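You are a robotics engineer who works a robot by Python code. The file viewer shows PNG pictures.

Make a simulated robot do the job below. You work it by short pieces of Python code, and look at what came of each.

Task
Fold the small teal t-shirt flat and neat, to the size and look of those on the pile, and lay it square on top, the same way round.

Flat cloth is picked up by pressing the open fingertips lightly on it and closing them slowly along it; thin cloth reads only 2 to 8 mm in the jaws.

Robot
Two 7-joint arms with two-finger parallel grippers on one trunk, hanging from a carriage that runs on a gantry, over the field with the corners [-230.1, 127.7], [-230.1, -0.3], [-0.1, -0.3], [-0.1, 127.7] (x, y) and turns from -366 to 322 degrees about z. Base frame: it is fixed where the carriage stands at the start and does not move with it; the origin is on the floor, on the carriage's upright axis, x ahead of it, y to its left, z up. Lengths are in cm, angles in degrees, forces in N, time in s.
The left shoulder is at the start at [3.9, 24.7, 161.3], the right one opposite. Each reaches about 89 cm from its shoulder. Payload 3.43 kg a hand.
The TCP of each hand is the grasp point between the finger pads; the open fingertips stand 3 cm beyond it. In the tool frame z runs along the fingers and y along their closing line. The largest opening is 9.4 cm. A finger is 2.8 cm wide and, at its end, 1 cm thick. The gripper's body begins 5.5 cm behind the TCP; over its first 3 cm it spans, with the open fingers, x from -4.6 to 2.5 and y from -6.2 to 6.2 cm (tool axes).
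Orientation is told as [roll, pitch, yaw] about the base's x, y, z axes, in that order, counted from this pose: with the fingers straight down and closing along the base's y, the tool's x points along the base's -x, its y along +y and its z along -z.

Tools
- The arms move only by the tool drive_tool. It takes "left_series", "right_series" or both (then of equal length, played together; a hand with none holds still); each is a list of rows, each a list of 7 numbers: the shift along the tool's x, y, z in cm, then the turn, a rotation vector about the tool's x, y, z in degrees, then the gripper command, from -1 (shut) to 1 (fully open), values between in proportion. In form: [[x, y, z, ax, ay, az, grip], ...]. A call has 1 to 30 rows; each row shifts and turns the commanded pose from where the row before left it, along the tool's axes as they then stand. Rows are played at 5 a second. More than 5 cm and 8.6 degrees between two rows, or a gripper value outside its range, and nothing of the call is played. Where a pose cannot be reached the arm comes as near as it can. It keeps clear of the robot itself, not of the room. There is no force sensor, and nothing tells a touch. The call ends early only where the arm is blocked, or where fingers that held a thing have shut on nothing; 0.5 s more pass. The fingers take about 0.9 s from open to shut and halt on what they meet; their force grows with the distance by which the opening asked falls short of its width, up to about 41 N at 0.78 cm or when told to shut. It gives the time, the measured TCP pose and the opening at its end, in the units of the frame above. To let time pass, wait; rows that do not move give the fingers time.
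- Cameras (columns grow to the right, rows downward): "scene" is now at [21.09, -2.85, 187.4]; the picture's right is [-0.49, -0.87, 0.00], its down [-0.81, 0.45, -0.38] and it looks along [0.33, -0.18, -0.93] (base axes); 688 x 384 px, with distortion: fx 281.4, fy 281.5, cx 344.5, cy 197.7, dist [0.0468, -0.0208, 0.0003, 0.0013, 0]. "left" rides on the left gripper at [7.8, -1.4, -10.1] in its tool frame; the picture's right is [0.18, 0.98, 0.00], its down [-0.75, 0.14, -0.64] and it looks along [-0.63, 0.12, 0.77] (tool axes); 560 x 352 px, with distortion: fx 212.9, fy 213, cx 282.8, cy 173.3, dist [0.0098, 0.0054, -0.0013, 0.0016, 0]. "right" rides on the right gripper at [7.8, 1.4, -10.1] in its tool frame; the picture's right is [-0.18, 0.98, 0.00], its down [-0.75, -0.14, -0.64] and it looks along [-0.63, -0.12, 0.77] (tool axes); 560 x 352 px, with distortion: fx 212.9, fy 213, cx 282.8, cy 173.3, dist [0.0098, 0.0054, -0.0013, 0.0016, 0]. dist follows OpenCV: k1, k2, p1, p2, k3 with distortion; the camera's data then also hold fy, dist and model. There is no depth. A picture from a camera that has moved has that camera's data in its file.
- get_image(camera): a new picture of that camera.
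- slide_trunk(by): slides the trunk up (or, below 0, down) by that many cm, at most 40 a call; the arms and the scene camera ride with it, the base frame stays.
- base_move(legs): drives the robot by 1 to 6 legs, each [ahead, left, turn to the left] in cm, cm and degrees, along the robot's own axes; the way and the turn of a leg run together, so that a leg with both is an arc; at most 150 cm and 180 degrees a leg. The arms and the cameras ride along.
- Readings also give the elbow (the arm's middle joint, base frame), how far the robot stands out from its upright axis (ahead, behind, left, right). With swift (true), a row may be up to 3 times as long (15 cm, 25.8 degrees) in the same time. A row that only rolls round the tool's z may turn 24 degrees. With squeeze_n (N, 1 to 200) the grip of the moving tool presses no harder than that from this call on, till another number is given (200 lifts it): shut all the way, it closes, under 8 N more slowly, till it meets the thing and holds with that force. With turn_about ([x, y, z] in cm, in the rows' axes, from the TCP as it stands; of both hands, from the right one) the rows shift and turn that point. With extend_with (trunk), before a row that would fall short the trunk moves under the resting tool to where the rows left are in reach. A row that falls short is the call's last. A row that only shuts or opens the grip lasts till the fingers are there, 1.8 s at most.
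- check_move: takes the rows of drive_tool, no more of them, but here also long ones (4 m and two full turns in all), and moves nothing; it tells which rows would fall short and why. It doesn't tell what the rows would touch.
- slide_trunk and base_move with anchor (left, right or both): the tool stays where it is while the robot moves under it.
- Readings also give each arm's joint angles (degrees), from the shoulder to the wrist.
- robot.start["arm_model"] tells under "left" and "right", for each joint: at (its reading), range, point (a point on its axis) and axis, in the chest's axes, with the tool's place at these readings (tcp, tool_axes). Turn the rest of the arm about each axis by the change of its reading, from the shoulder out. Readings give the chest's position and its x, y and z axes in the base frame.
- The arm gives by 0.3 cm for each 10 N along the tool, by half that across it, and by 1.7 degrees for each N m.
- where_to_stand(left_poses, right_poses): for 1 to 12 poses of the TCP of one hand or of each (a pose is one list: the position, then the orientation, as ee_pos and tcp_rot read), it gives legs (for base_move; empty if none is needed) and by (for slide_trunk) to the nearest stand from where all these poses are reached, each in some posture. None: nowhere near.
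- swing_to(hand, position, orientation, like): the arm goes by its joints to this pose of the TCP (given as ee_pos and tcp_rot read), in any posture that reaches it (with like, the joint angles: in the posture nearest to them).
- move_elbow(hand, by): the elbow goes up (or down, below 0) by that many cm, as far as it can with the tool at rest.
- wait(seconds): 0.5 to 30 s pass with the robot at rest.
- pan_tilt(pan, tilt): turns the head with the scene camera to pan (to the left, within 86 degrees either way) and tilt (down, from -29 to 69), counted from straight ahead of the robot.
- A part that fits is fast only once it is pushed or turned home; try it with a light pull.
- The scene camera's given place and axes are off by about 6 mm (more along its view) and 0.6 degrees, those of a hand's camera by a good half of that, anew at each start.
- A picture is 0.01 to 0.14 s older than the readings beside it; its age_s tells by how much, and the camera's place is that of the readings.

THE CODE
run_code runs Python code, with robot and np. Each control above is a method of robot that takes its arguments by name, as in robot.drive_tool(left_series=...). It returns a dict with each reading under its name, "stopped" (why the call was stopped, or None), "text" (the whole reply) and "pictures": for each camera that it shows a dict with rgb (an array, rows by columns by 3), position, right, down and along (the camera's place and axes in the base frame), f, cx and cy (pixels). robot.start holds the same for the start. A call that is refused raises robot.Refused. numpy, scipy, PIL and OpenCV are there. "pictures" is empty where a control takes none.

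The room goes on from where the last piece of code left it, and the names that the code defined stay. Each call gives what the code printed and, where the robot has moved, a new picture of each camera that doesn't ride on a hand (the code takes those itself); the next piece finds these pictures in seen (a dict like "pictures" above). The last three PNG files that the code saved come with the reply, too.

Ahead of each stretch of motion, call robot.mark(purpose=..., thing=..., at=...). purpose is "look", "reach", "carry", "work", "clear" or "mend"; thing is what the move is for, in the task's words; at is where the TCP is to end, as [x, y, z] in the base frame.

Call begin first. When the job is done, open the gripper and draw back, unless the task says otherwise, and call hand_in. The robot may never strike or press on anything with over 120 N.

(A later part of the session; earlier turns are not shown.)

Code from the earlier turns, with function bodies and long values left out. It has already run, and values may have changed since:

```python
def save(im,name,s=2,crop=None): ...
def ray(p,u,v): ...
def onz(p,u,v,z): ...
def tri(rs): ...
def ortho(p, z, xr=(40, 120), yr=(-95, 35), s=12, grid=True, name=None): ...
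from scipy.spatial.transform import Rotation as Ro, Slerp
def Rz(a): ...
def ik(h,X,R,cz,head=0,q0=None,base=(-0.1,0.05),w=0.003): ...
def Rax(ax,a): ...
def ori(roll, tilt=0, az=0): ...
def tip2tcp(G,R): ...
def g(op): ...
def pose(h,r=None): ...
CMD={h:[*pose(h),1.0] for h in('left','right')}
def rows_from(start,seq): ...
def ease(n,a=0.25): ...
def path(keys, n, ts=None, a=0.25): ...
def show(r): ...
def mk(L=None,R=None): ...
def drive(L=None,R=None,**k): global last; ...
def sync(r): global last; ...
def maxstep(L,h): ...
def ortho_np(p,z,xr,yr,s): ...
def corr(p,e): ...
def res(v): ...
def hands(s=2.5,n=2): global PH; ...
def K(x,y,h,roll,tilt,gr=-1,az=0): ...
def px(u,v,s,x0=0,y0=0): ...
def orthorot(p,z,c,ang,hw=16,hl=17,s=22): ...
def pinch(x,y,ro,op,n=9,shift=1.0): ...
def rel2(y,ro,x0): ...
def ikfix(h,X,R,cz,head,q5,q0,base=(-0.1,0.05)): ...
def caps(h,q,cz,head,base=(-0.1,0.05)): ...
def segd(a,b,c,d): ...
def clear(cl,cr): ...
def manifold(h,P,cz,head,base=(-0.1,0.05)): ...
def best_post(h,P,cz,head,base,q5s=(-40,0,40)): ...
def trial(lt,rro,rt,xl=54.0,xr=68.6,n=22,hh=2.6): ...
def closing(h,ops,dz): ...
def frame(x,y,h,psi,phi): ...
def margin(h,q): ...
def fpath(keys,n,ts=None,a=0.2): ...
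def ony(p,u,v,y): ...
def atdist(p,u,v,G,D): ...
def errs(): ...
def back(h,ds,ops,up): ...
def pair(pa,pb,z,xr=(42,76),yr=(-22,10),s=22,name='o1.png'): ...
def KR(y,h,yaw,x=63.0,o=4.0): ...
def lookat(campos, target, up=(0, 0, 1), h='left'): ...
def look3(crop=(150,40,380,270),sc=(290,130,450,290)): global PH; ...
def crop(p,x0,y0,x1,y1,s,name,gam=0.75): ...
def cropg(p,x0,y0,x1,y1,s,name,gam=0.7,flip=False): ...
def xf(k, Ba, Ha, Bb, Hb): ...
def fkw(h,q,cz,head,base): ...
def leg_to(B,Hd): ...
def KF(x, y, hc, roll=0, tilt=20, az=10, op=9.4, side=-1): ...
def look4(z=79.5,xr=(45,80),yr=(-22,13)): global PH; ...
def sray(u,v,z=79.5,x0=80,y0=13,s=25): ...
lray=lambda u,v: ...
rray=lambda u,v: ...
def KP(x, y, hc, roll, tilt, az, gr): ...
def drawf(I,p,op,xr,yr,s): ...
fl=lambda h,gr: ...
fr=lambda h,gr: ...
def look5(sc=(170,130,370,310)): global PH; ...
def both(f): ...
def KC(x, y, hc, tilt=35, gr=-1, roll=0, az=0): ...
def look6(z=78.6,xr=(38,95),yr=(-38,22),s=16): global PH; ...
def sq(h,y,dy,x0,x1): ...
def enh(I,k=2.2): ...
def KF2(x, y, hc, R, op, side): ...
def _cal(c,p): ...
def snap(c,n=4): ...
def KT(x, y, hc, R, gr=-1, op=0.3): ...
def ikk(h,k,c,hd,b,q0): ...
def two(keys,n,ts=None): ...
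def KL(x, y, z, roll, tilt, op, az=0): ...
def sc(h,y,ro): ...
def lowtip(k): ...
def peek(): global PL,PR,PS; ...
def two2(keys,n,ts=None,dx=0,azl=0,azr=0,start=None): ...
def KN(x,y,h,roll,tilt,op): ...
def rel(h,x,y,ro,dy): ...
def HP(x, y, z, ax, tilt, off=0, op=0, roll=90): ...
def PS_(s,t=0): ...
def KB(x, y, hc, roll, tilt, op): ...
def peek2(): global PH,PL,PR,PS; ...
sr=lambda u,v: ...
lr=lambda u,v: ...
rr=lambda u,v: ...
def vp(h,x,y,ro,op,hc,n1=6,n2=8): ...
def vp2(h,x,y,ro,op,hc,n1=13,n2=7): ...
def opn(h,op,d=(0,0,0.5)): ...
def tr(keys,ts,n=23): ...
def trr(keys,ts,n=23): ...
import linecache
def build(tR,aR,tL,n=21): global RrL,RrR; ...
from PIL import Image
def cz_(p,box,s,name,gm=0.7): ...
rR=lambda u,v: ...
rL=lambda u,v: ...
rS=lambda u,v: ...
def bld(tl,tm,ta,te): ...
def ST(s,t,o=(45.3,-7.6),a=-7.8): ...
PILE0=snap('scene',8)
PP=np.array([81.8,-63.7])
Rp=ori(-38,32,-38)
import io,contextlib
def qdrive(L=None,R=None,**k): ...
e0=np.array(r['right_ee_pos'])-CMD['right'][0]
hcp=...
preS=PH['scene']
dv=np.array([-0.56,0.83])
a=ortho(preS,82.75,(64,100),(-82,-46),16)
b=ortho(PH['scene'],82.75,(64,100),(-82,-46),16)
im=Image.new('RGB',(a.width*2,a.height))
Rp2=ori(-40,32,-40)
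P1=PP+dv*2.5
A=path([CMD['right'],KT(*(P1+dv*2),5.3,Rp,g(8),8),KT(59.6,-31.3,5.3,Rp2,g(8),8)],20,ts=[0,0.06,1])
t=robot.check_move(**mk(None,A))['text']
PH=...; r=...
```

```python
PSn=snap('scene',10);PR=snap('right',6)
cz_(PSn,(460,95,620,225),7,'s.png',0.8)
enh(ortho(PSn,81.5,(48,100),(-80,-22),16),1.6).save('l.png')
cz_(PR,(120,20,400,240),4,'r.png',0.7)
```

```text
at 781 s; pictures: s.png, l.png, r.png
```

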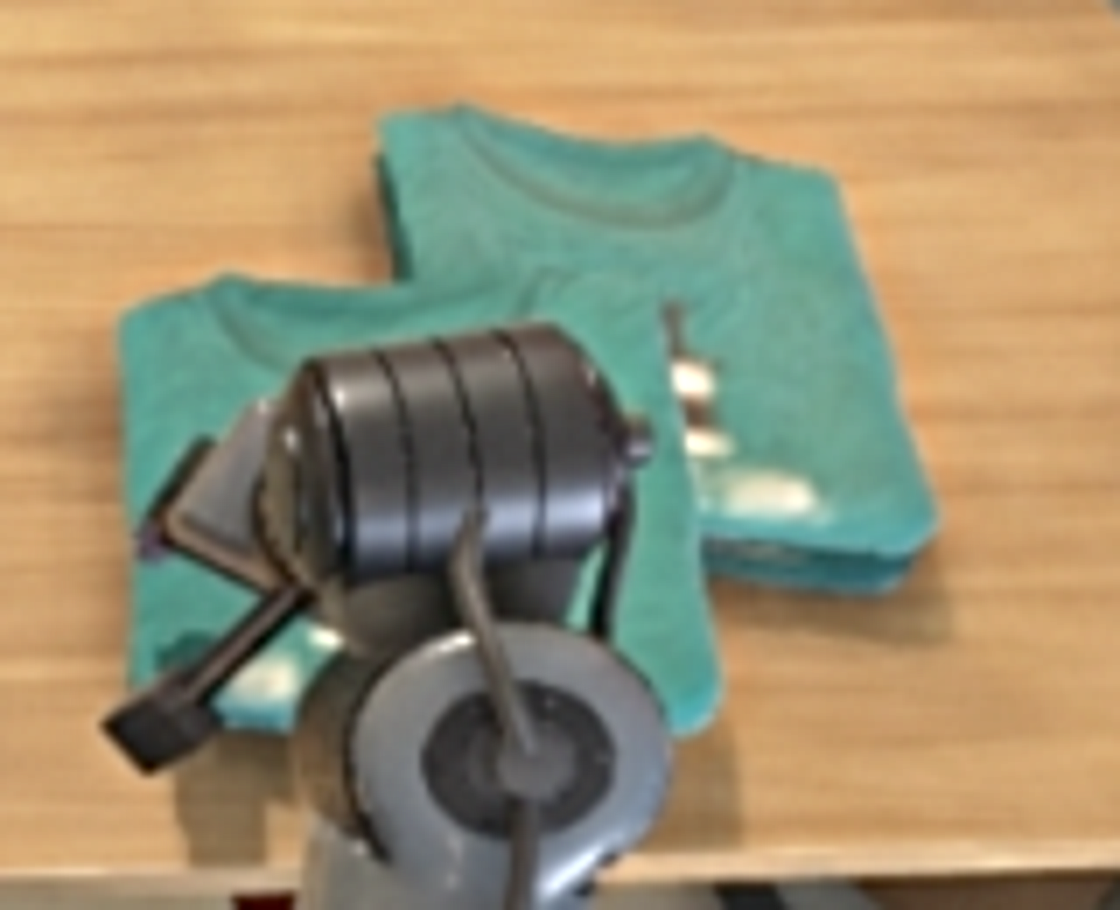

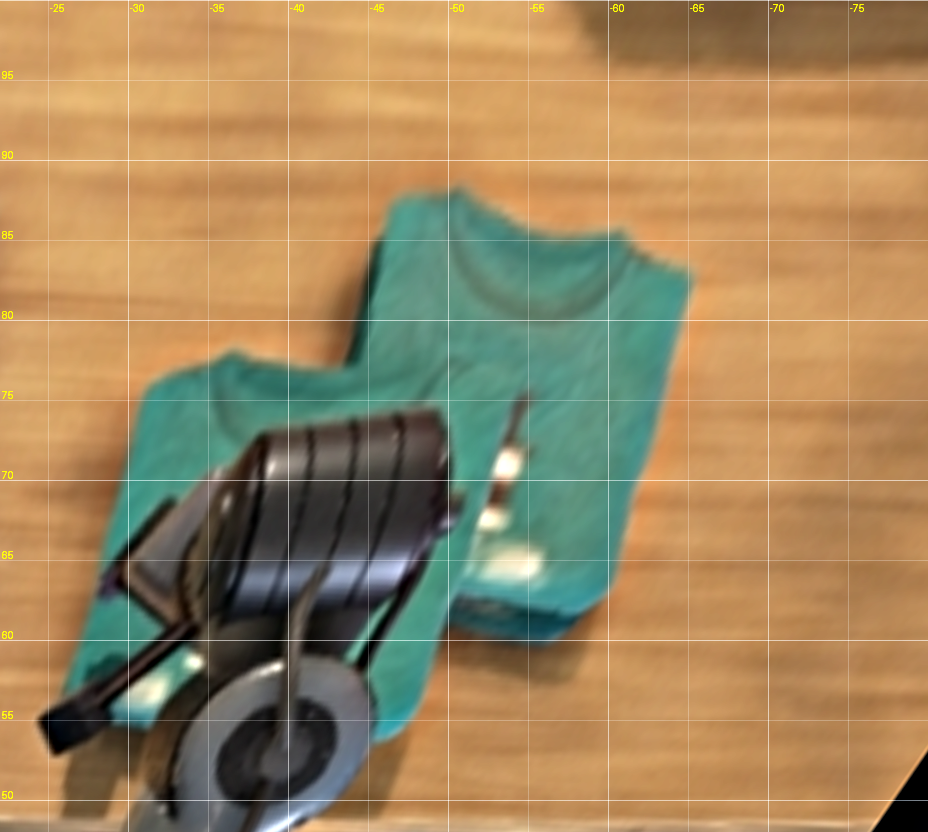

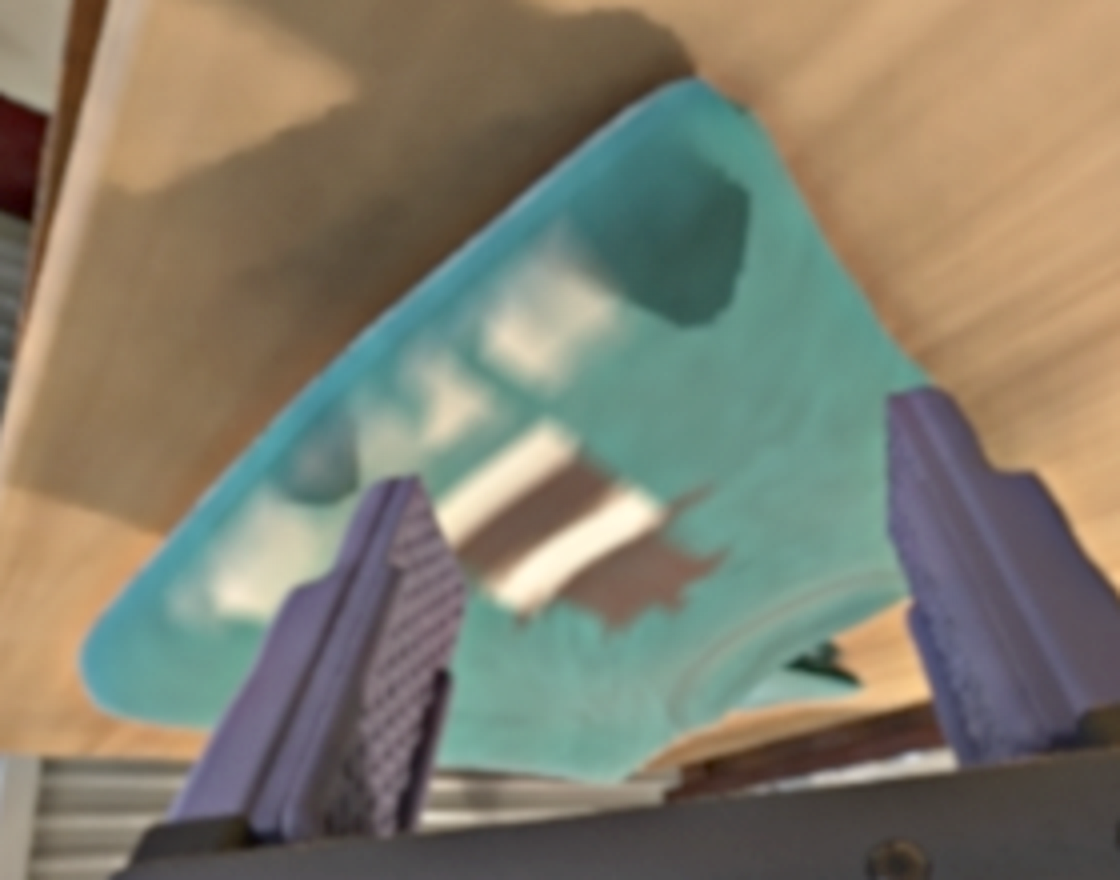

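```python
from scipy.optimize import least_squares
c0=np.array([82.7,-64.4]);a0=-13
def toL(x,y): return np.r_[Rz(-a0)[:2,:2]@(np.array([x,y])-c0),0]
T=dict(s1=toL(75.6,-60.1),s2=toL(80.4,-61.75),s3=toL(79.3,-66.3),bl=toL(74.25,-58.1),br=toL(72,-66.4),nl=toL(96,-61.75),nr=toL(93.4,-72.3),fl=toL(95.3,-58.1),fr=toL(90.6,-76.8))
print({k:v[:2].round(1).tolist() for k,v in T.items()})
oR=lambda u,v:ray(PR,120+u/4,20+v/4);oS=lambda u,v:ray(PSn,460+u/7,95+v/7)
obs=[('s1',oR(548,422)),('s2',oR(668,515)),('s3',oR(510,610)),('bl',oR(545,320)),('br',oR(255,580)),('fr',oR(615,780)),('nl',oS(222,275)),('nr',oS(545,268)),('fl',oS(122,315)),('fr',oS(660,280)),('bl',oS(268,680)),('s1',oS(320,637))]
def res(p):
    Rm=Ro.from_rotvec(p[3:]).as_matrix();return np.concatenate([np.cross(Rm@T[k]+p[:3]-o,d) for k,(o,d) in obs])
s=least_squares(res,[66,-39,82,0,0,-0.2]);p=s.x;Rm=Ro.from_rotvec(p[3:]).as_matrix()
print(p[:3].round(2),Ro.from_matrix(Rm).as_euler('xyz',degrees=True).round(1),np.linalg.norm(res(p).reshape(-1,3),axis=1).round(2))
for nm,v in dict(nearL=(-11.8,9.75),nearM=(-11.8,0),nearR5=(-11.8,-5),nearR=(-11.8,-9.75),farL=(11,9.75),farR=(11,-9.75)).items(): print(nm,(Rm@np.array([*v,0])+p[:3]).round(1))
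SL=(p[:3],Rm)
print('lower two',[onz(PSn,460+u/7,95+v/7,81.3)[:2].round(1).tolist() for u,v in((460,103),(710,136),(382,118),(835,178),(770,492))])
```

```text
{'s1': [-7.9, 2.6], 's2': [-2.8, 2.1], 's3': [-2.9, -2.6], 'bl': [-9.7, 4.2], 'br': [-10.0, -4.4], 'nl': [12.4, 5.6], 'nr': [12.2, -5.3], 'fl': [10.9, 9.0], 'fr': [10.5, -10.3]}
[ 65.55 -38.4   82.29] [-21.5   0.8 -17.6] [0.26 0.57 0.23 0.11 0.31 0.87 0.23 1.25 0.47 0.3  0.43 0.34]
nearL [ 57.  -26.2  78.9]
nearM [ 54.3 -34.8  82.5]
nearR5 [ 52.9 -39.3  84.3]
nearR [ 51.6 -43.5  86. ]
farL [ 78.7 -33.1  78.6]
farR [ 73.3 -50.4  85.7]
lower two [[88.3, -50.8], [85.5, -61.2], [87.5, -46.9], [82.5, -65.6], [64.9, -54.4]]
at 781 s; pictures: none, as the robot has not moved
```

```python
def SG(Rm,c,s,t,zoff,op,az):
    # flat clamp on the slab: fingertips' centre at slab point (s,t), zoff along its normal from the top face; fingers at azimuth az
    nrm=Rm[:,2];d=np.array([np.cos(np.radians(az)),np.sin(np.radians(az)),0]);d=d-nrm*(d@nrm);d/=np.linalg.norm(d)
    R9=ori(90,90);yv=nrm*np.sign(R9[2,1]);Rr=np.c_[np.cross(yv,d),yv,d]
    return (c+Rm@np.array([s,t,zoff])-3*d,Rr,g(op))
cS=np.array([65.5,-38.4,82.4]);RS=Ro.from_euler('xyz',[-20,0.8,-17.6],degrees=True).as_matrix()
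pre1=SG(RS,cS,-17.5,-5,-0.4,4.6,-5)
print(pre1[0],pre1[1].round(2))
up=KT(56,-33,10,ori(-15,38,-25),g(6),6)
A=path([CMD['right'],up],6)
robot.mark(purpose='mend',thing='top t-shirt of the pile',at=[53,-38,83])
print(robot.check_move(**mk(None,A))['text'][:200])
for hd in (0,10):
  for k in (up,pre1,SG(RS,cS,-9,-4,-0.9,4.4,-5)):
    q,e,a=ik('right',k[0],k[1],116.9,hd,[20,0,0,100,0,0,-85],base=(-0.5,0.1));print(hd,round(e,2),q.round())
```

```text
[ 44.40695397 -37.37636149  84.22578022] [[-0.08 -0.12  0.99]
 [-0.94 -0.32 -0.12]
 [ 0.33 -0.94 -0.08]]
every row is in reach
0 2.52 [ 27. -22.  12. 110.  83. -56. -93.]
0 0.0 [-29.   6.  16. 122.  -5.  -8. -96.]
0 0.0 [-15.  12.  12. 109.  -3. -10. -95.]
10 2.85 [  28.  -22.   25.  118.   83.  -55. -101.]
10 0.0 [-37.   1.  26. 125.  -5.  -5. -93.]
10 0.0 [-24.   9.  24. 114.  -4.  -8. -92.]
at 781 s; pictures: scene
```

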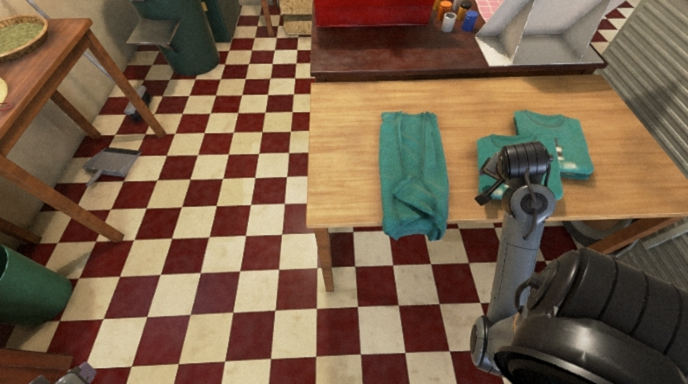

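```python
r=qdrive(None,A)
rb=robot.base_move(legs=[leg_to((-0.6,0.3),0)],anchor='right');sync(rb);show(rb);print(rb.get('cut short'))
r=robot.pan_tilt(pan=-25,tilt=58);sync(r)
B=path([CMD['right'],K(51,-36,10.5,35,60,g(5),-12),pre1],20,ts=[0,0.5,1])
print(maxstep(B,'right'));t=robot.check_move(**mk(None,B))['text'];print(t[:300])
if 'every row' in t and maxstep(B,'right')[1]<8.6: drive(None,B)
PSn=snap('scene',8);PR=snap('right',6);save(PR['rgb'],'r.png',2);enh(ortho(PSn,81.5,(42,98),(-72,-14),16),1.6).save('s.png')
```

```text
left [53.41, 22.46, 89.7] [3.5, -34.9, -7.9] gap 2.85 q [13.9, 7.1, -13.1, 117.5, 28.1, -95.8, -19.6] elb [13.9, 28.3, 84.9] err [0. 0. 0.]
right [54.28, -32.38, 91.76] [-7.7, -37.2, -12.9] gap 6.16 q [17.4, 8.1, 7.2, 115.0, -37.6, -98.9, 43.4] elb [15.8, -29.6, 85.9] err [0. 0. 0.]
chest [-1.15, 0.2, 116.87] [-1.37, 0.25, -0.1] t 790.0 stopped None
None
(np.float64(1.03), np.float64(8.49))
every row is in reach
left [53.39, 22.45, 89.69] [3.5, -34.9, -7.9] gap 2.85 q [13.9, 7.1, -13.1, 117.5, 28.1, -95.8, -19.6] elb [13.9, 28.3, 84.9] err [-0.01  0.    0.  ]
right [44.38, -37.37, 84.26] [-85.1, 19.6, 84.9] gap 4.67 q [-6.3, 65.2, -50.9, 118.0, 60.7, -20.4, -68.2] elb [2.9, -54.2, 100.3] err [-0.03  0.01  0.03]
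chest [-1.17, 0.2, 116.87] [-1.37, 0.25, -0.1] t 795.8 stopped None
at 796 s; pictures: scene, r.png, s.png
```

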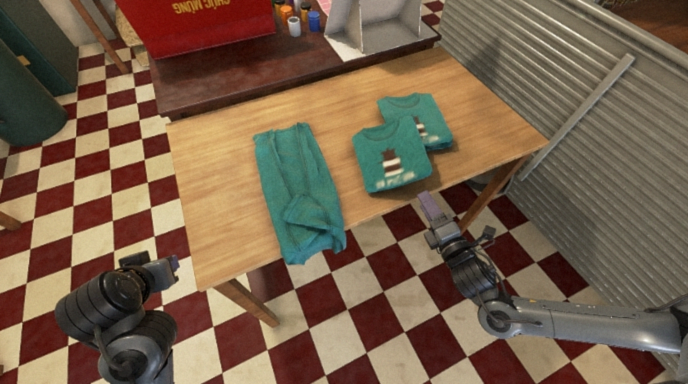

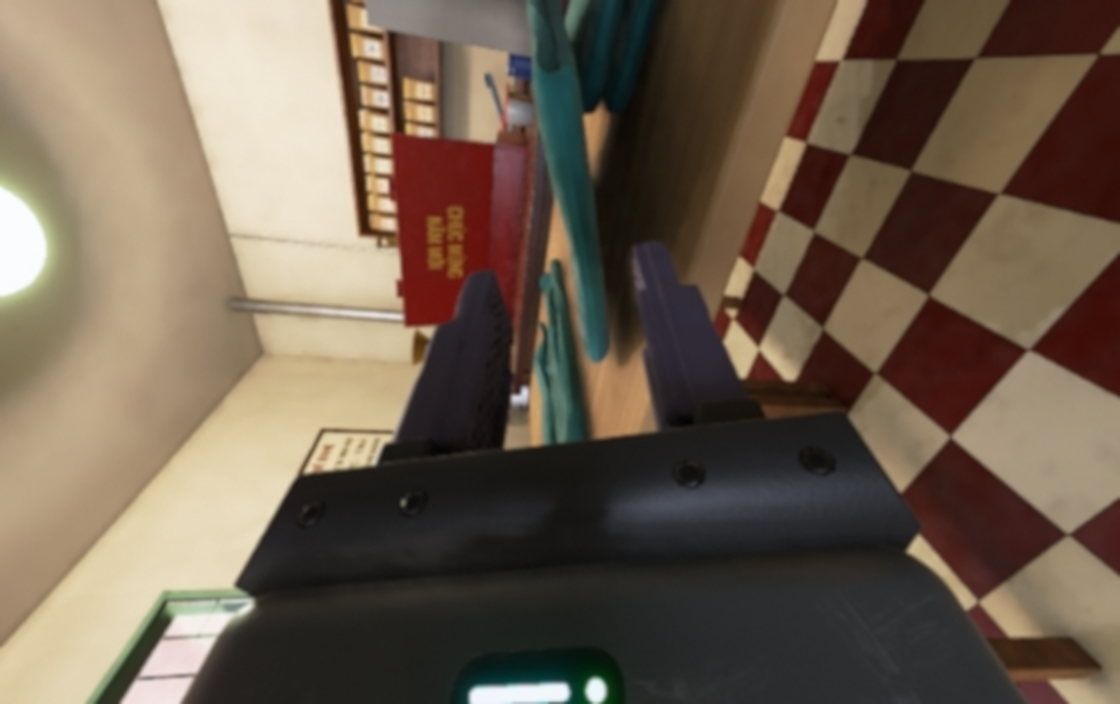

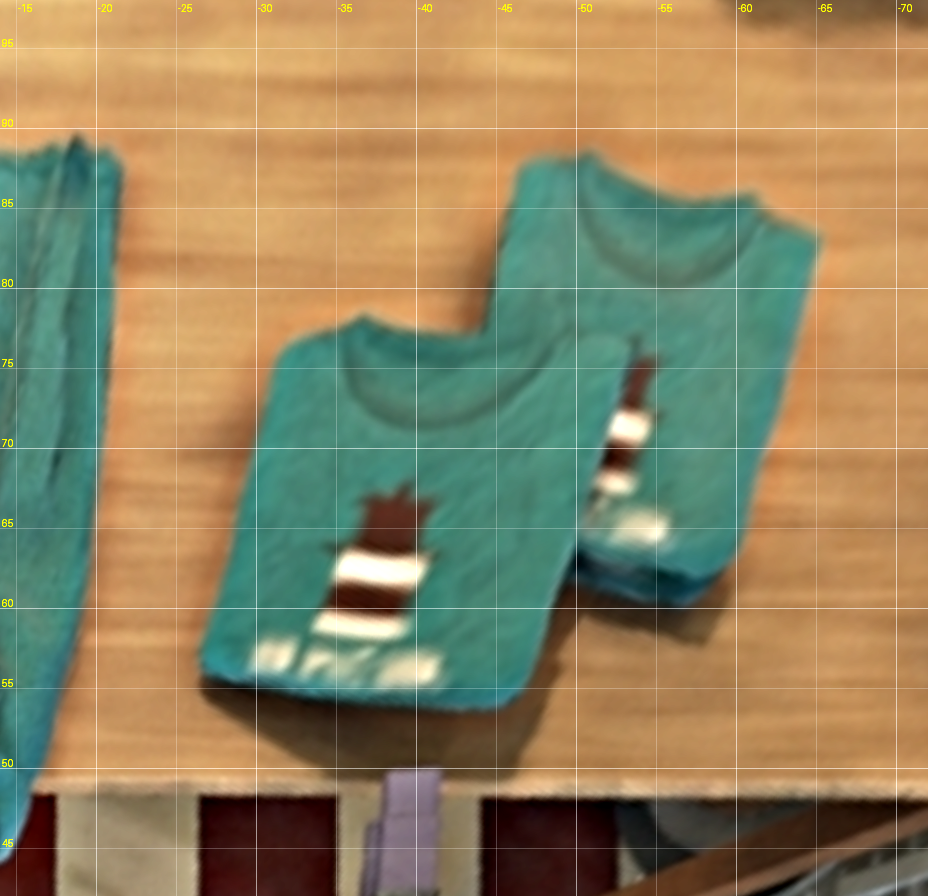

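```python
def oray(p,x,y,z):
    o=np.array(p['position'],float);d=np.array([x,y,z])-o;return o,d/np.linalg.norm(d)
NL=tri([ray(PR,597/2,360/2),oray(PSn,56.2,-26.6,81.5)]);NR=tri([ray(PR,553/2,70/2),oray(PSn,54.6,-46.4,81.5)])
print(NL,NR)
# points of the edge's upper and lower outline on the vertical plane through the edge
e=NR[0]-NL[0];nv=np.cross(e,[0,0,1]);nv/=np.linalg.norm(nv)
for u,v in((536,110),(580,110),(552,180),(592,180),(570,250),(603,250),(582,310),(608,310)):
    o,d=ray(PR,u/2,v/2);X=o+d*((NL[0]-o)@nv)/(d@nv);print((u,v),X.round(2),(RS.T@(X-cS)).round(2))
```

```text
(array([ 57.50849353, -27.49861481,  79.20632648]), [0.06, 0.06]) (array([ 52.82259236, -44.09906133,  84.90166017]), [0.01, 0.01])
(536, 110) [ 53.23 -42.67  85.39] [-1.045e+01 -8.280e+00  1.000e-02]
(580, 110) [ 53.16 -42.92  83.61] [-10.42  -7.92  -1.75]
(552, 180) [ 54.01 -39.9   84.31] [-10.53  -5.21  -0.02]
(592, 180) [ 53.94 -40.14  82.47] [-10.49  -4.82  -1.84]
(570, 250) [ 55.03 -36.28  82.8 ] [-10.63  -1.16  -0.16]
(603, 250) [ 54.97 -36.49  81.03] [-10.59  -0.76  -1.89]
(582, 310) [ 56.21 -32.11  81.28] [-10.74   3.42  -0.11]
(608, 310) [ 56.16 -32.29  79.67] [-10.71   3.8   -1.68]
at 796 s; pictures: none, as the robot has not moved
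```

```python
G=SG(RS,cS,-8.3,-4.5,-0.9,4.2,-5)
A=path([CMD['right'],SG(RS,cS,-12.5,-4.7,-0.9,4.3,-5),G],8)
B=[(G[0],G[1],g(2.6)),(G[0]+[0,0,0.01],G[1],-1),(G[0]+[0,0,0.02],G[1],-1)]
RL=Rz(-15);gp=G[0]+3*G[1][:,2]
def slabpose(Rm,c): # hand pose that keeps the present grip with the slab at (Rm,c)
    M=Rm@RS.T;return (c+M@(G[0]-cS),M@G[1],-1)
D=path([B[-1],slabpose(RL,np.array([64.5,-37.0,85.8]))],7)
print(maxstep(A+B+D,'right'));t=robot.check_move(**mk(None,A+B+D))['text'];print(t[:300])
if 'every row' in t:
    robot.mark(purpose='mend',thing='top t-shirt of the pile',at=[float(v) for v in G[0]])
    r=drive(None,A+B)
    if r['right_finger_gap']>1: drive(None,D)
PSn=snap('scene',8);PR=snap('right',6);save(PR['rgb'],'r.png',2);enh(ortho(PSn,85.8,(42,98),(-72,-14),16),1.6).save('s.png')
```

```text
(np.float64(1.55), np.float64(3.5))
every row is in reach
left [53.42, 22.46, 89.69] [3.5, -34.9, -7.9] gap 2.85 q [13.9, 7.1, -13.1, 117.5, 28.1, -95.8, -19.6] elb [13.9, 28.3, 84.9] err [0.02 0.01 0.  ]
right [53.34, -39.8, 83.59] [-86.3, 19.7, 84.9] gap 1.48 q [4.7, 59.6, -47.4, 103.7, 45.9, -19.3, -59.8] elb [6.4, -52.5, 98.0] err [0.08 0.07 0.11]
chest [-1.15, 0.2, 116.87] [-1.37, 0.25, -0.1] t 798.8 stopped None
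left [53.39, 22.45, 89.69] [3.5, -34.9, -7.9] gap 2.85 q [13.9, 7.1, -13.1, 117.6, 28.1, -95.8, -19.6] elb [13.9, 28.3, 84.9] err [-0.01  0.    0.  ]
right [52.36, -38.99, 84.86] [-90.2, -0.1, 86.6] gap 1.03 q [1.0, 59.6, -44.3, 105.3, 46.9, -13.9, -41.4] elb [5.3, -52.5, 97.9] err [ 0.04  0.03 -0.04]
chest [-1.17, 0.2, 116.87] [-1.37, 0.25, -0.1] t 800.5 stopped None
at 800 s; pictures: scene, r.png, s.png
```

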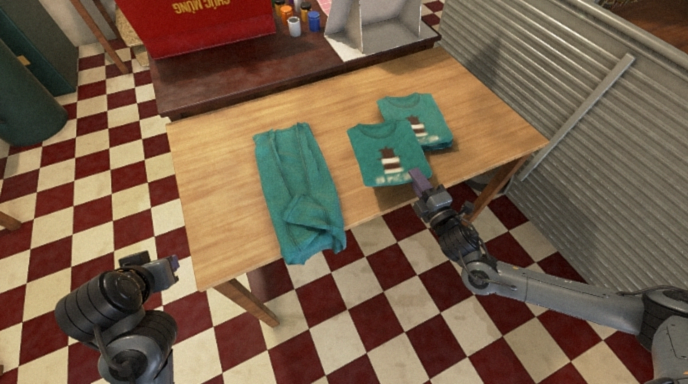

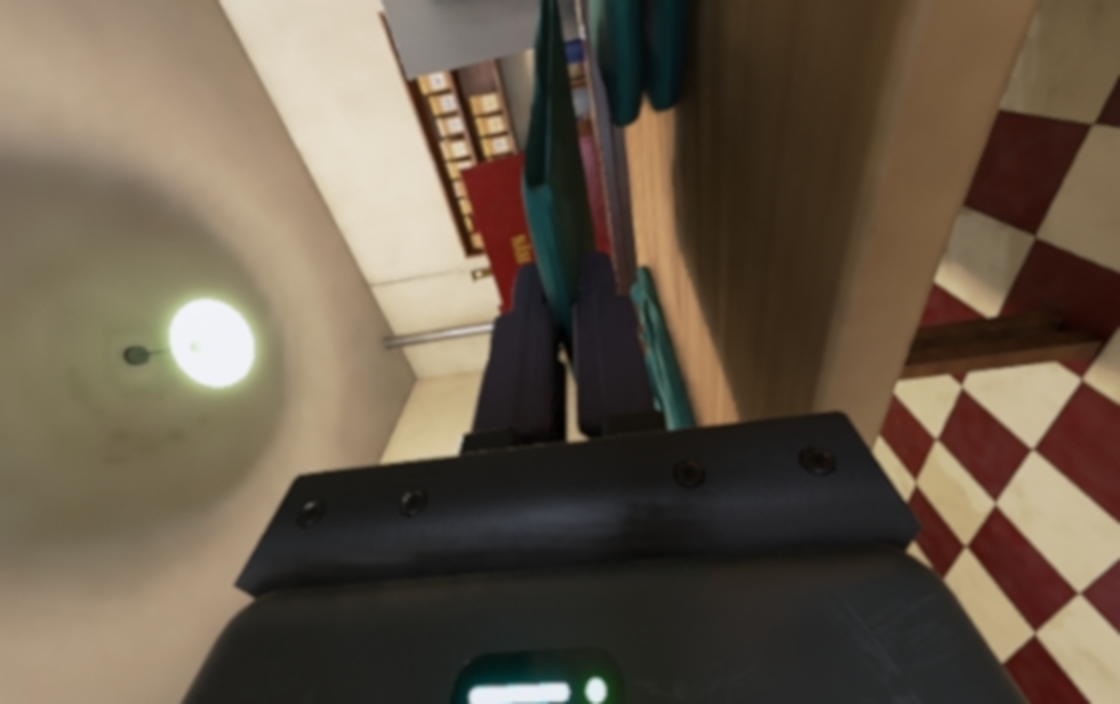

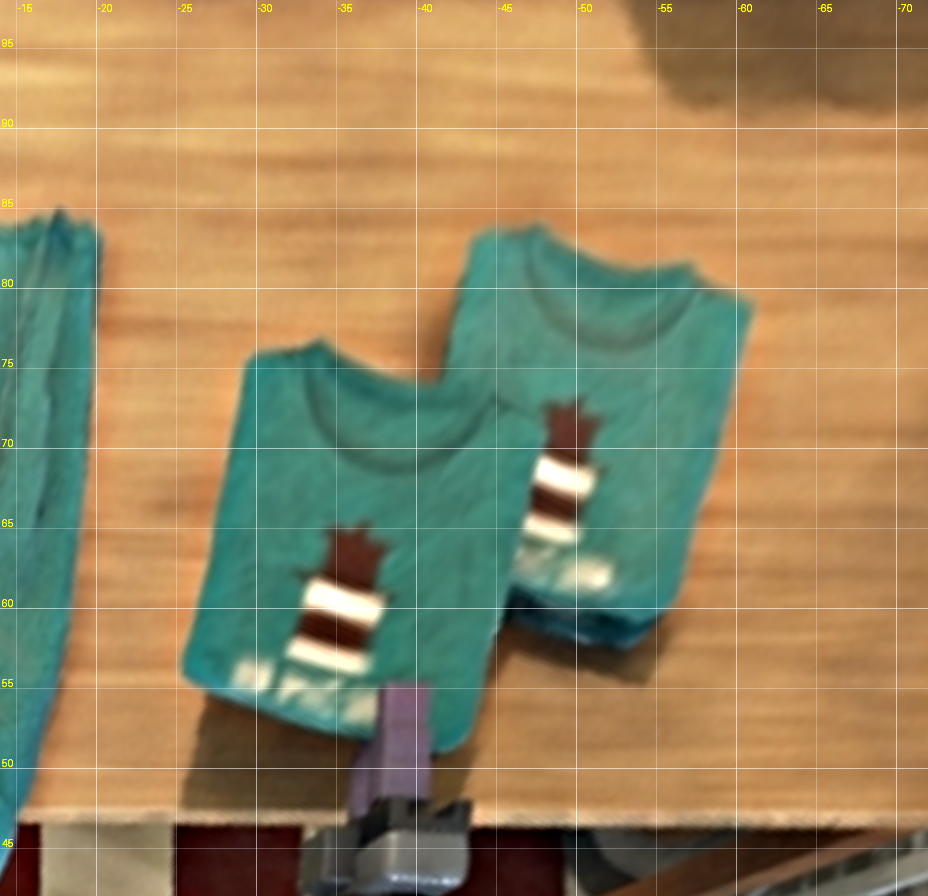

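```python
X,Rr,_=CMD['right'];Rn=Rz(1.2)@Rr
Xt=np.array([X[0]-6.6,X[1]+5.2,79.0])
A=path([CMD['right'],(Xt+[0.8,-0.2,4.2],Rn,-1),(Xt+[0,0,0.9],Rn,-1),(Xt,Rn,-1)],12,ts=[0,0.5,0.82,1])
B=[(Xt+[0,0,0.005*i],Rn,g(o)) for i,o in enumerate((2.2,3.4,4.4,4.6),1)]
D=path([B[-1],(Xt+[-5.5,0,0.2],Rn,g(4.6))],5)
print(maxstep(A+B+D,'right'));t=robot.check_move(**mk(None,A+B+D))['text'];print(t[:300])
if 'every row' in t:
    robot.mark(purpose='mend',thing='top t-shirt of the pile',at=[float(v) for v in Xt])
    r=drive(None,A+B+D)
PSn=snap('scene',8);PR=snap('right',6);save(PR['rgb'],'r.png',2);enh(ortho(PSn,79.7,(42,98),(-72,-14),16),1.6).save('s.png')
```

```text
(np.float64(1.97), np.float64(0.25))
every row is in reach
left [53.41, 22.45, 89.7] [3.5, -34.9, -7.9] gap 2.85 q [13.9, 7.1, -13.1, 117.5, 28.1, -95.8, -19.7] elb [13.9, 28.3, 84.9] err [0.01 0.   0.01]
right [40.29, -33.76, 79.2] [-90.0, 0.0, 87.7] gap 4.67 q [-12.9, 56.1, -51.8, 111.2, 63.6, -4.2, -52.1] elb [-0.0, -51.2, 96.0] err [0.07 0.06 0.  ]
chest [-1.15, 0.2, 116.87] [-1.37, 0.25, -0.1] t 805.7 stopped None
at 806 s; pictures: scene, r.png, s.png
```

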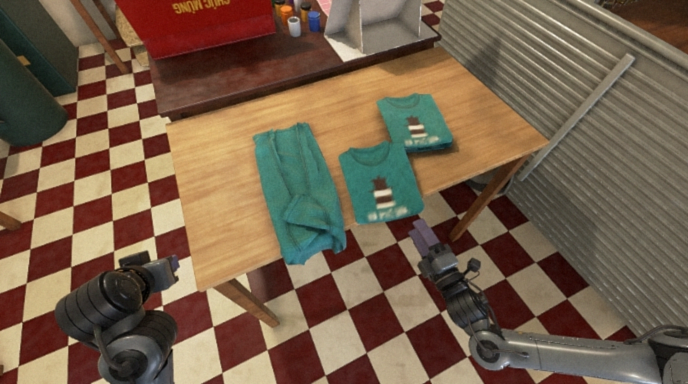

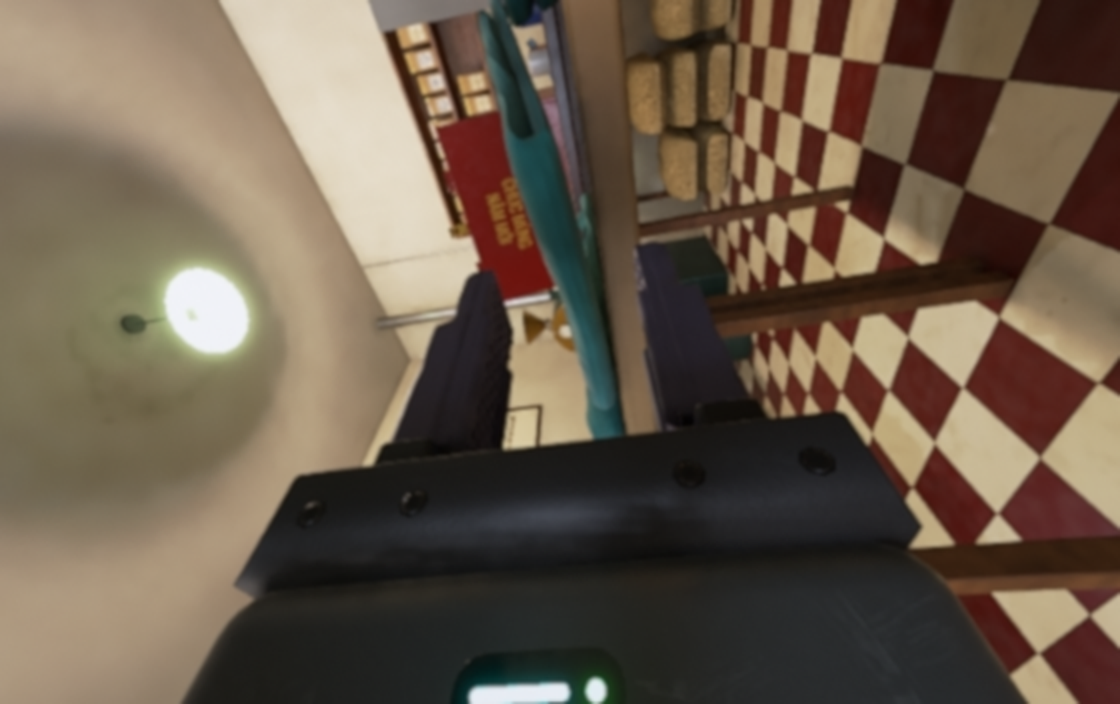

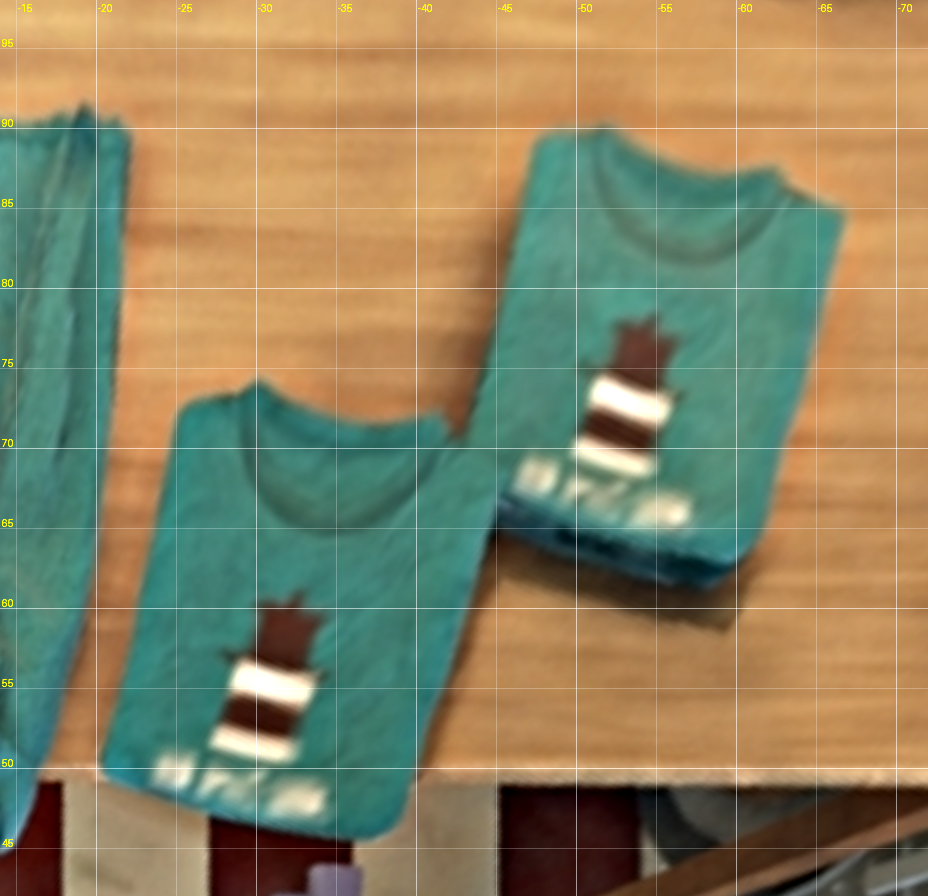

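```python
e_s=np.array([np.cos(np.radians(-14)),np.sin(np.radians(-14))]);e_t=np.array([-e_s[1],e_s[0]])
F0=np.array([63.3,-51.0])
R1=ori(-14,16,-14)
def PU(s,hc): return KT(*(F0+e_s*(s-1.35)+e_t*(-0.3)),hc,R1,g(6),6)
A=path([CMD['right'],K(43,-42,7,62,72,g(5),-5),K(52,-48,7.5,20,42,g(6),-10),PU(-2.8,2.5),PU(-1.6,0.15)],22,ts=[0,0.27,0.6,0.88,1])
B=path([A[-1],PU(4.6,0.15)],8)
print(maxstep(A+B,'right'));t=robot.check_move(**mk(None,A+B))['text'];print(t[:300])
if 'every row' in t and maxstep(A+B,'right')[1]<8.6:
    robot.mark(purpose='mend',thing='lower two t-shirts of the pile',at=[float(v) for v in B[-1][0]])
    r=drive(None,A+B)
PSn=snap('scene',8);PR=snap('right',6);save(PR['rgb'],'r.png',2);enh(ortho(PSn,79.7,(42,98),(-72,-14),16),1.6).save('s.png')
```

```text
(np.float64(2.43), np.float64(8.51))
every row is in reach
left [53.4, 22.46, 89.69] [3.5, -34.9, -7.9] gap 2.85 q [13.9, 7.1, -13.1, 117.5, 28.2, -95.7, -19.7] elb [13.9, 28.3, 84.9] err [0.   0.01 0.  ]
right [65.57, -51.82, 81.67] [0.1, -16.1, -14.0] gap 6.0 q [70.9, 35.7, -47.9, 22.6, -67.5, -30.5, 73.8] elb [30.7, -42.4, 109.4] err [-0.01  0.06  0.05]
chest [-1.16, 0.2, 116.87] [-1.37, 0.25, -0.1] t 812.0 stopped None
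at 812 s; pictures: scene, r.png, s.png
```

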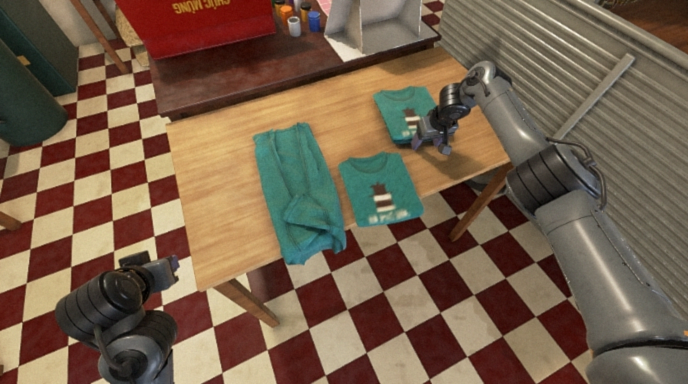

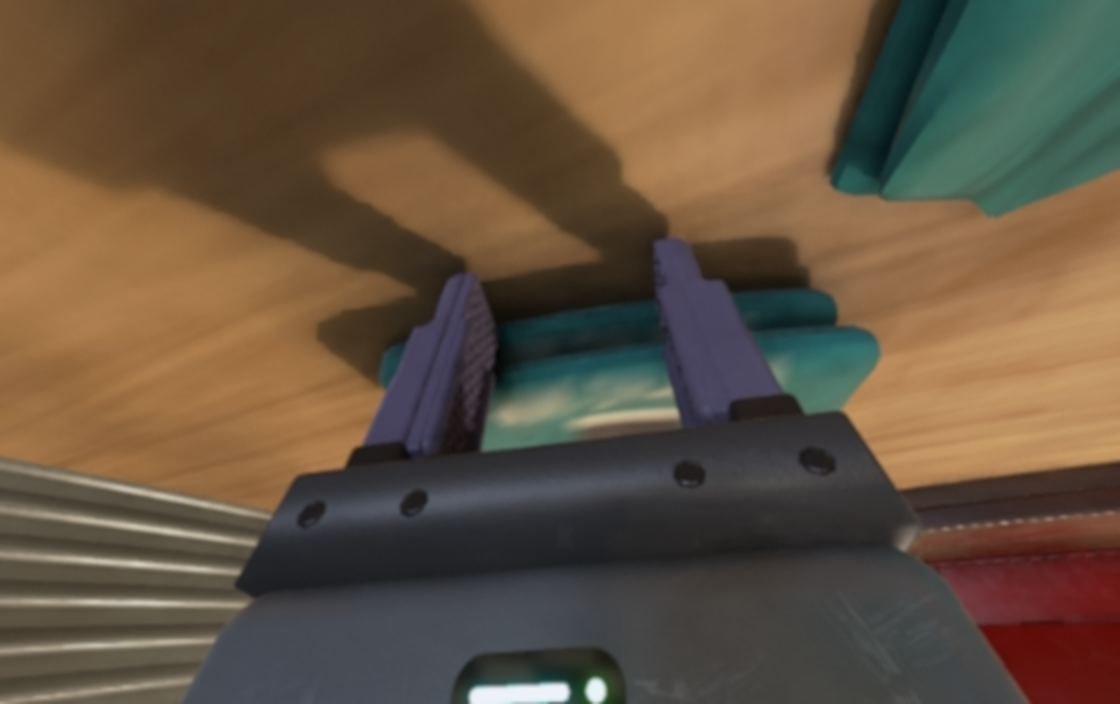

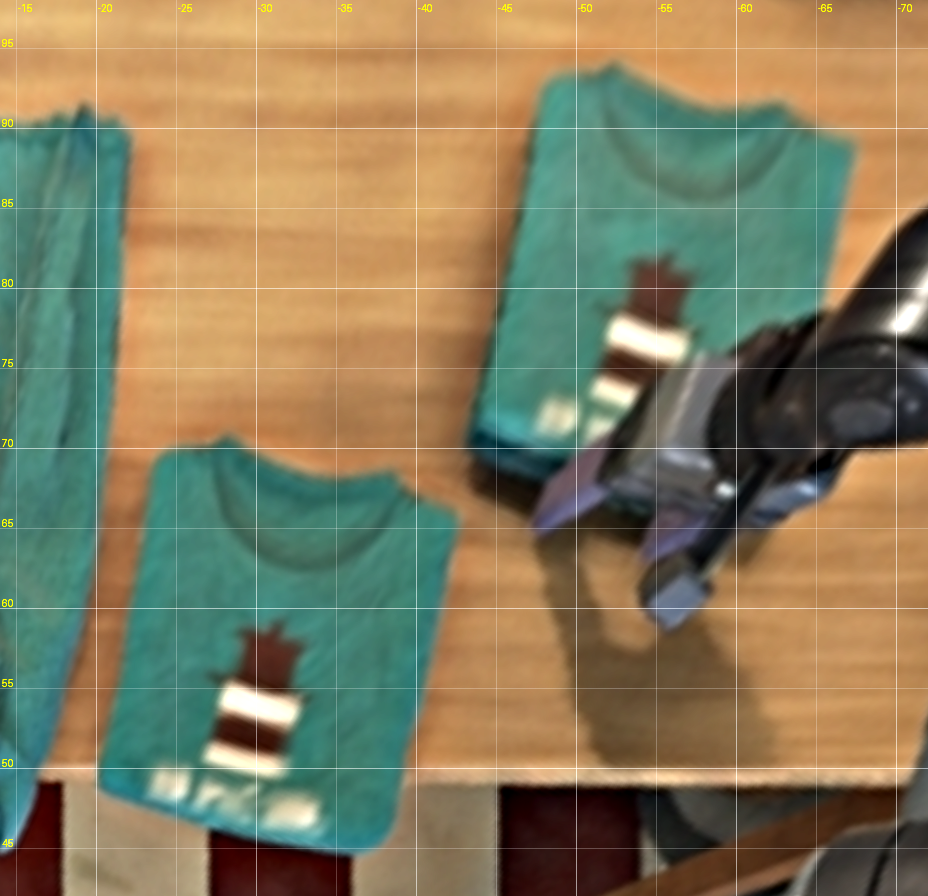

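```python
Cn=np.array([70.3,-43.0]);Ch=np.array([73.5,-52.3]);db=np.array([np.cos(np.radians(-58)),np.sin(np.radians(-58))])
R2=ori(-58,25,-58)
def PC(c,off,hc): return KT(*(c+db*off),hc,R2,1,9.4)
A=path([CMD['right'],KT(64.8,-51,3.5,ori(-20,20,-20),g(7),7),KT(68,-45,6,ori(-45,25,-45),1,9.4),PC(Cn,1.4,4.5)],11,ts=[0,0.3,0.75,1])
print(maxstep(A,'right'));t=robot.check_move(**mk(None,A))['text'];print(t[:300])
for hd in (12,16,20):
    k=PC(Ch,3.4,0.1);q,e,a=ik('right',k[0],k[1],116.9,hd,[40,20,0,40,0,-60,30],base=(-0.5,0.1));print(hd,round(e,2),q.round())
if 'every row' in t and maxstep(A,'right')[1]<8.6:
    robot.mark(purpose='mend',thing='lower two t-shirts of the pile',at=[float(v) for v in PC(Ch,3.4,0.1)[0]])
    r=drive(None,A)
    rb=robot.base_move(legs=[leg_to((-0.6,0.2),17)],anchor='right');sync(rb);show(rb);print(rb.get('cut short'))
    B=path([CMD['right'],PC(Cn,1.4,0.1)],4);D=path([B[-1],PC(Cn,3.4,0.1),PC(Ch,3.4,0.1)],13,ts=[0,0.2,1])
    print(robot.check_move(**mk(None,B+D))['text'][:300])
PSn=snap('scene',8);PR=snap('right',6);save(PR['rgb'],'r.png',2);enh(ortho(PSn,79.7,(42,98),(-72,-14),16),1.6).save('s.png')
```

```text
(np.float64(2.36), np.float64(6.34))
every row is in reach
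12 0.0 [ 52.  31.   5.  33.   7. -72.  37.]
16 0.0 [ 44.  34.  12.  42.   7. -75.  36.]
20 0.0 [ 38.  37.  19.  47.   8. -77.  34.]
left [53.38, 22.45, 89.68] [3.5, -34.9, -7.9] gap 2.85 q [13.9, 7.1, -13.1, 117.5, 28.2, -95.8, -19.7] elb [13.9, 28.3, 84.9] err [-0.02  0.   -0.01]
right [70.36, -43.14, 86.04] [0.1, -24.9, -57.9] gap 9.39 q [73.5, 23.4, -44.9, 25.3, -63.5, -58.2, 122.3] elb [34.1, -35.9, 109.91] err [-0.01 -0.03  0.03]
chest [-1.17, 0.19, 116.87] [-1.37, 0.25, -0.1] t 814.8 stopped None
left [45.32, 37.39, 89.7] [3.4, -34.9, 9.2] gap 2.85 q [13.8, 7.1, -13.1, 117.5, 28.2, -95.7, -19.7] elb [5.8, 31.4, 84.9] err [0. 0. 0.]
right [70.44, -43.23, 86.05] [0.1, -25.2, -57.8] gap 9.39 q [64.6, 57.0, -55.0, 57.6, -83.5, -42.0, 156.5] elb [37.0, -42.5, 109.7] err [0. 0. 0.]
chest [-0.33, 0.13, 116.88] [-0.69, 0.51, 16.9] t 819.3 stopped None
None
every row is in reach
at 819 s; pictures: scene, r.png, s.png
```

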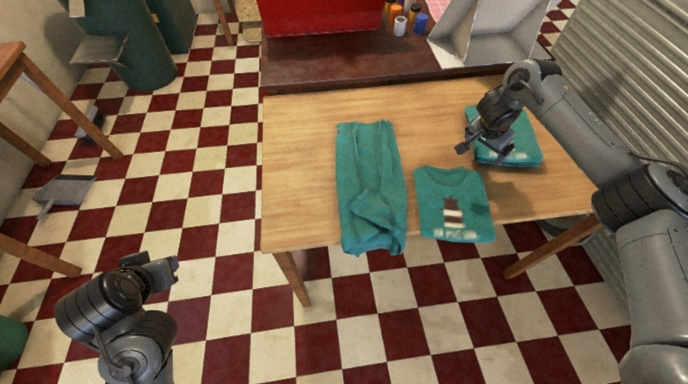

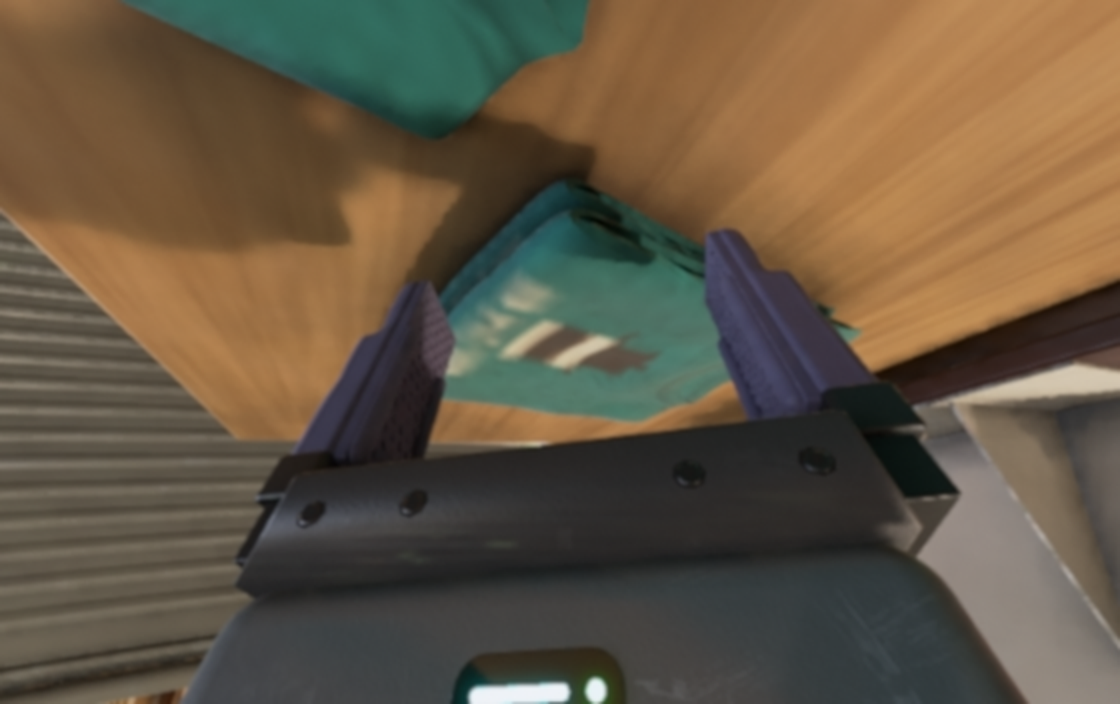

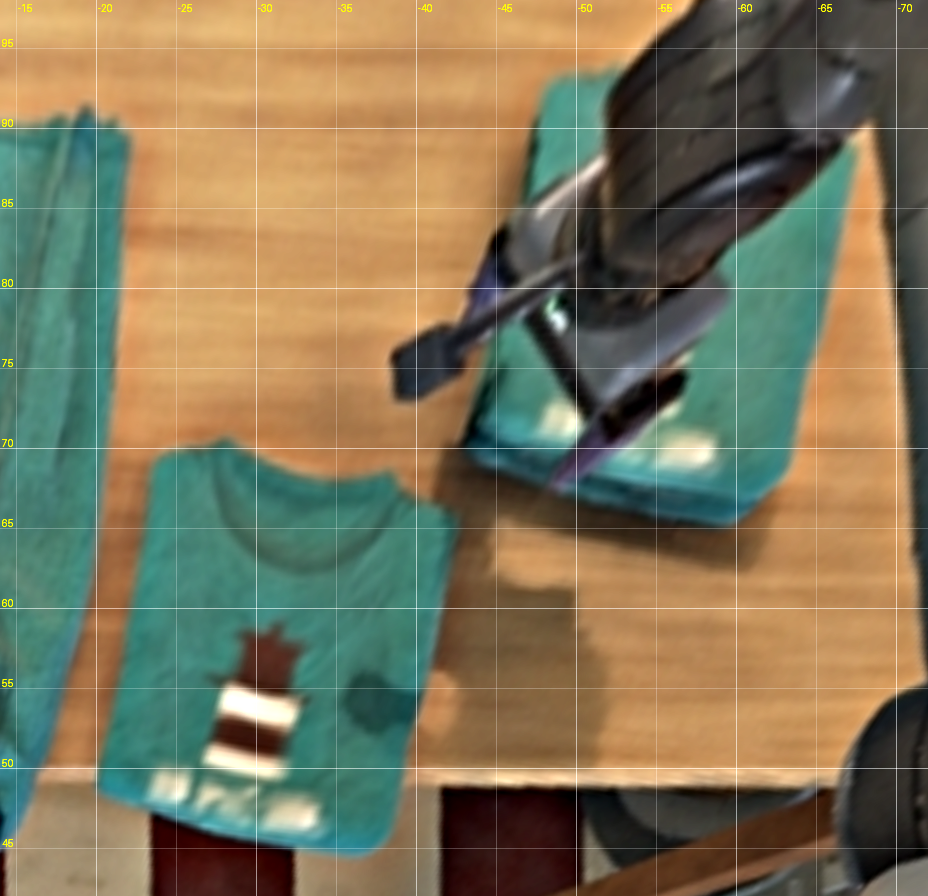

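```python
r=drive(None,B+D)
PSn=snap('scene',8);PR=snap('right',6);save(PR['rgb'],'r.png',2)
def side(ims,name):
    im=Image.new('RGB',(sum(i.width for i in ims),ims[0].height));x=0
    for i in ims: im.paste(i,(x,0));x+=i.width
    im.save(name)
side([enh(ortho(PILE0,79,(62,104),(-84,-44),14),1.5),enh(ortho(PSn,79,(62,104),(-84,-44),14),1.5)],'s.png')
```

```text
left [45.37, 37.45, 89.72] [3.5, -34.9, 9.2] gap 2.85 q [13.8, 7.1, -13.1, 117.5, 28.2, -95.7, -19.7] elb [5.8, 31.4, 84.9] err [0.05 0.06 0.02]
right [74.9, -53.94, 81.97] [0.7, -25.2, -58.1] gap 9.39 q [72.2, 46.0, -56.4, 12.0, -56.3, -34.4, 113.4] elb [40.9, -36.6, 110.7] err [0.27 0.17 0.36]
chest [-0.3, 0.17, 116.88] [-0.69, 0.51, 16.9] t 823.0 stopped None
at 823 s; pictures: scene, r.png, s.png
```

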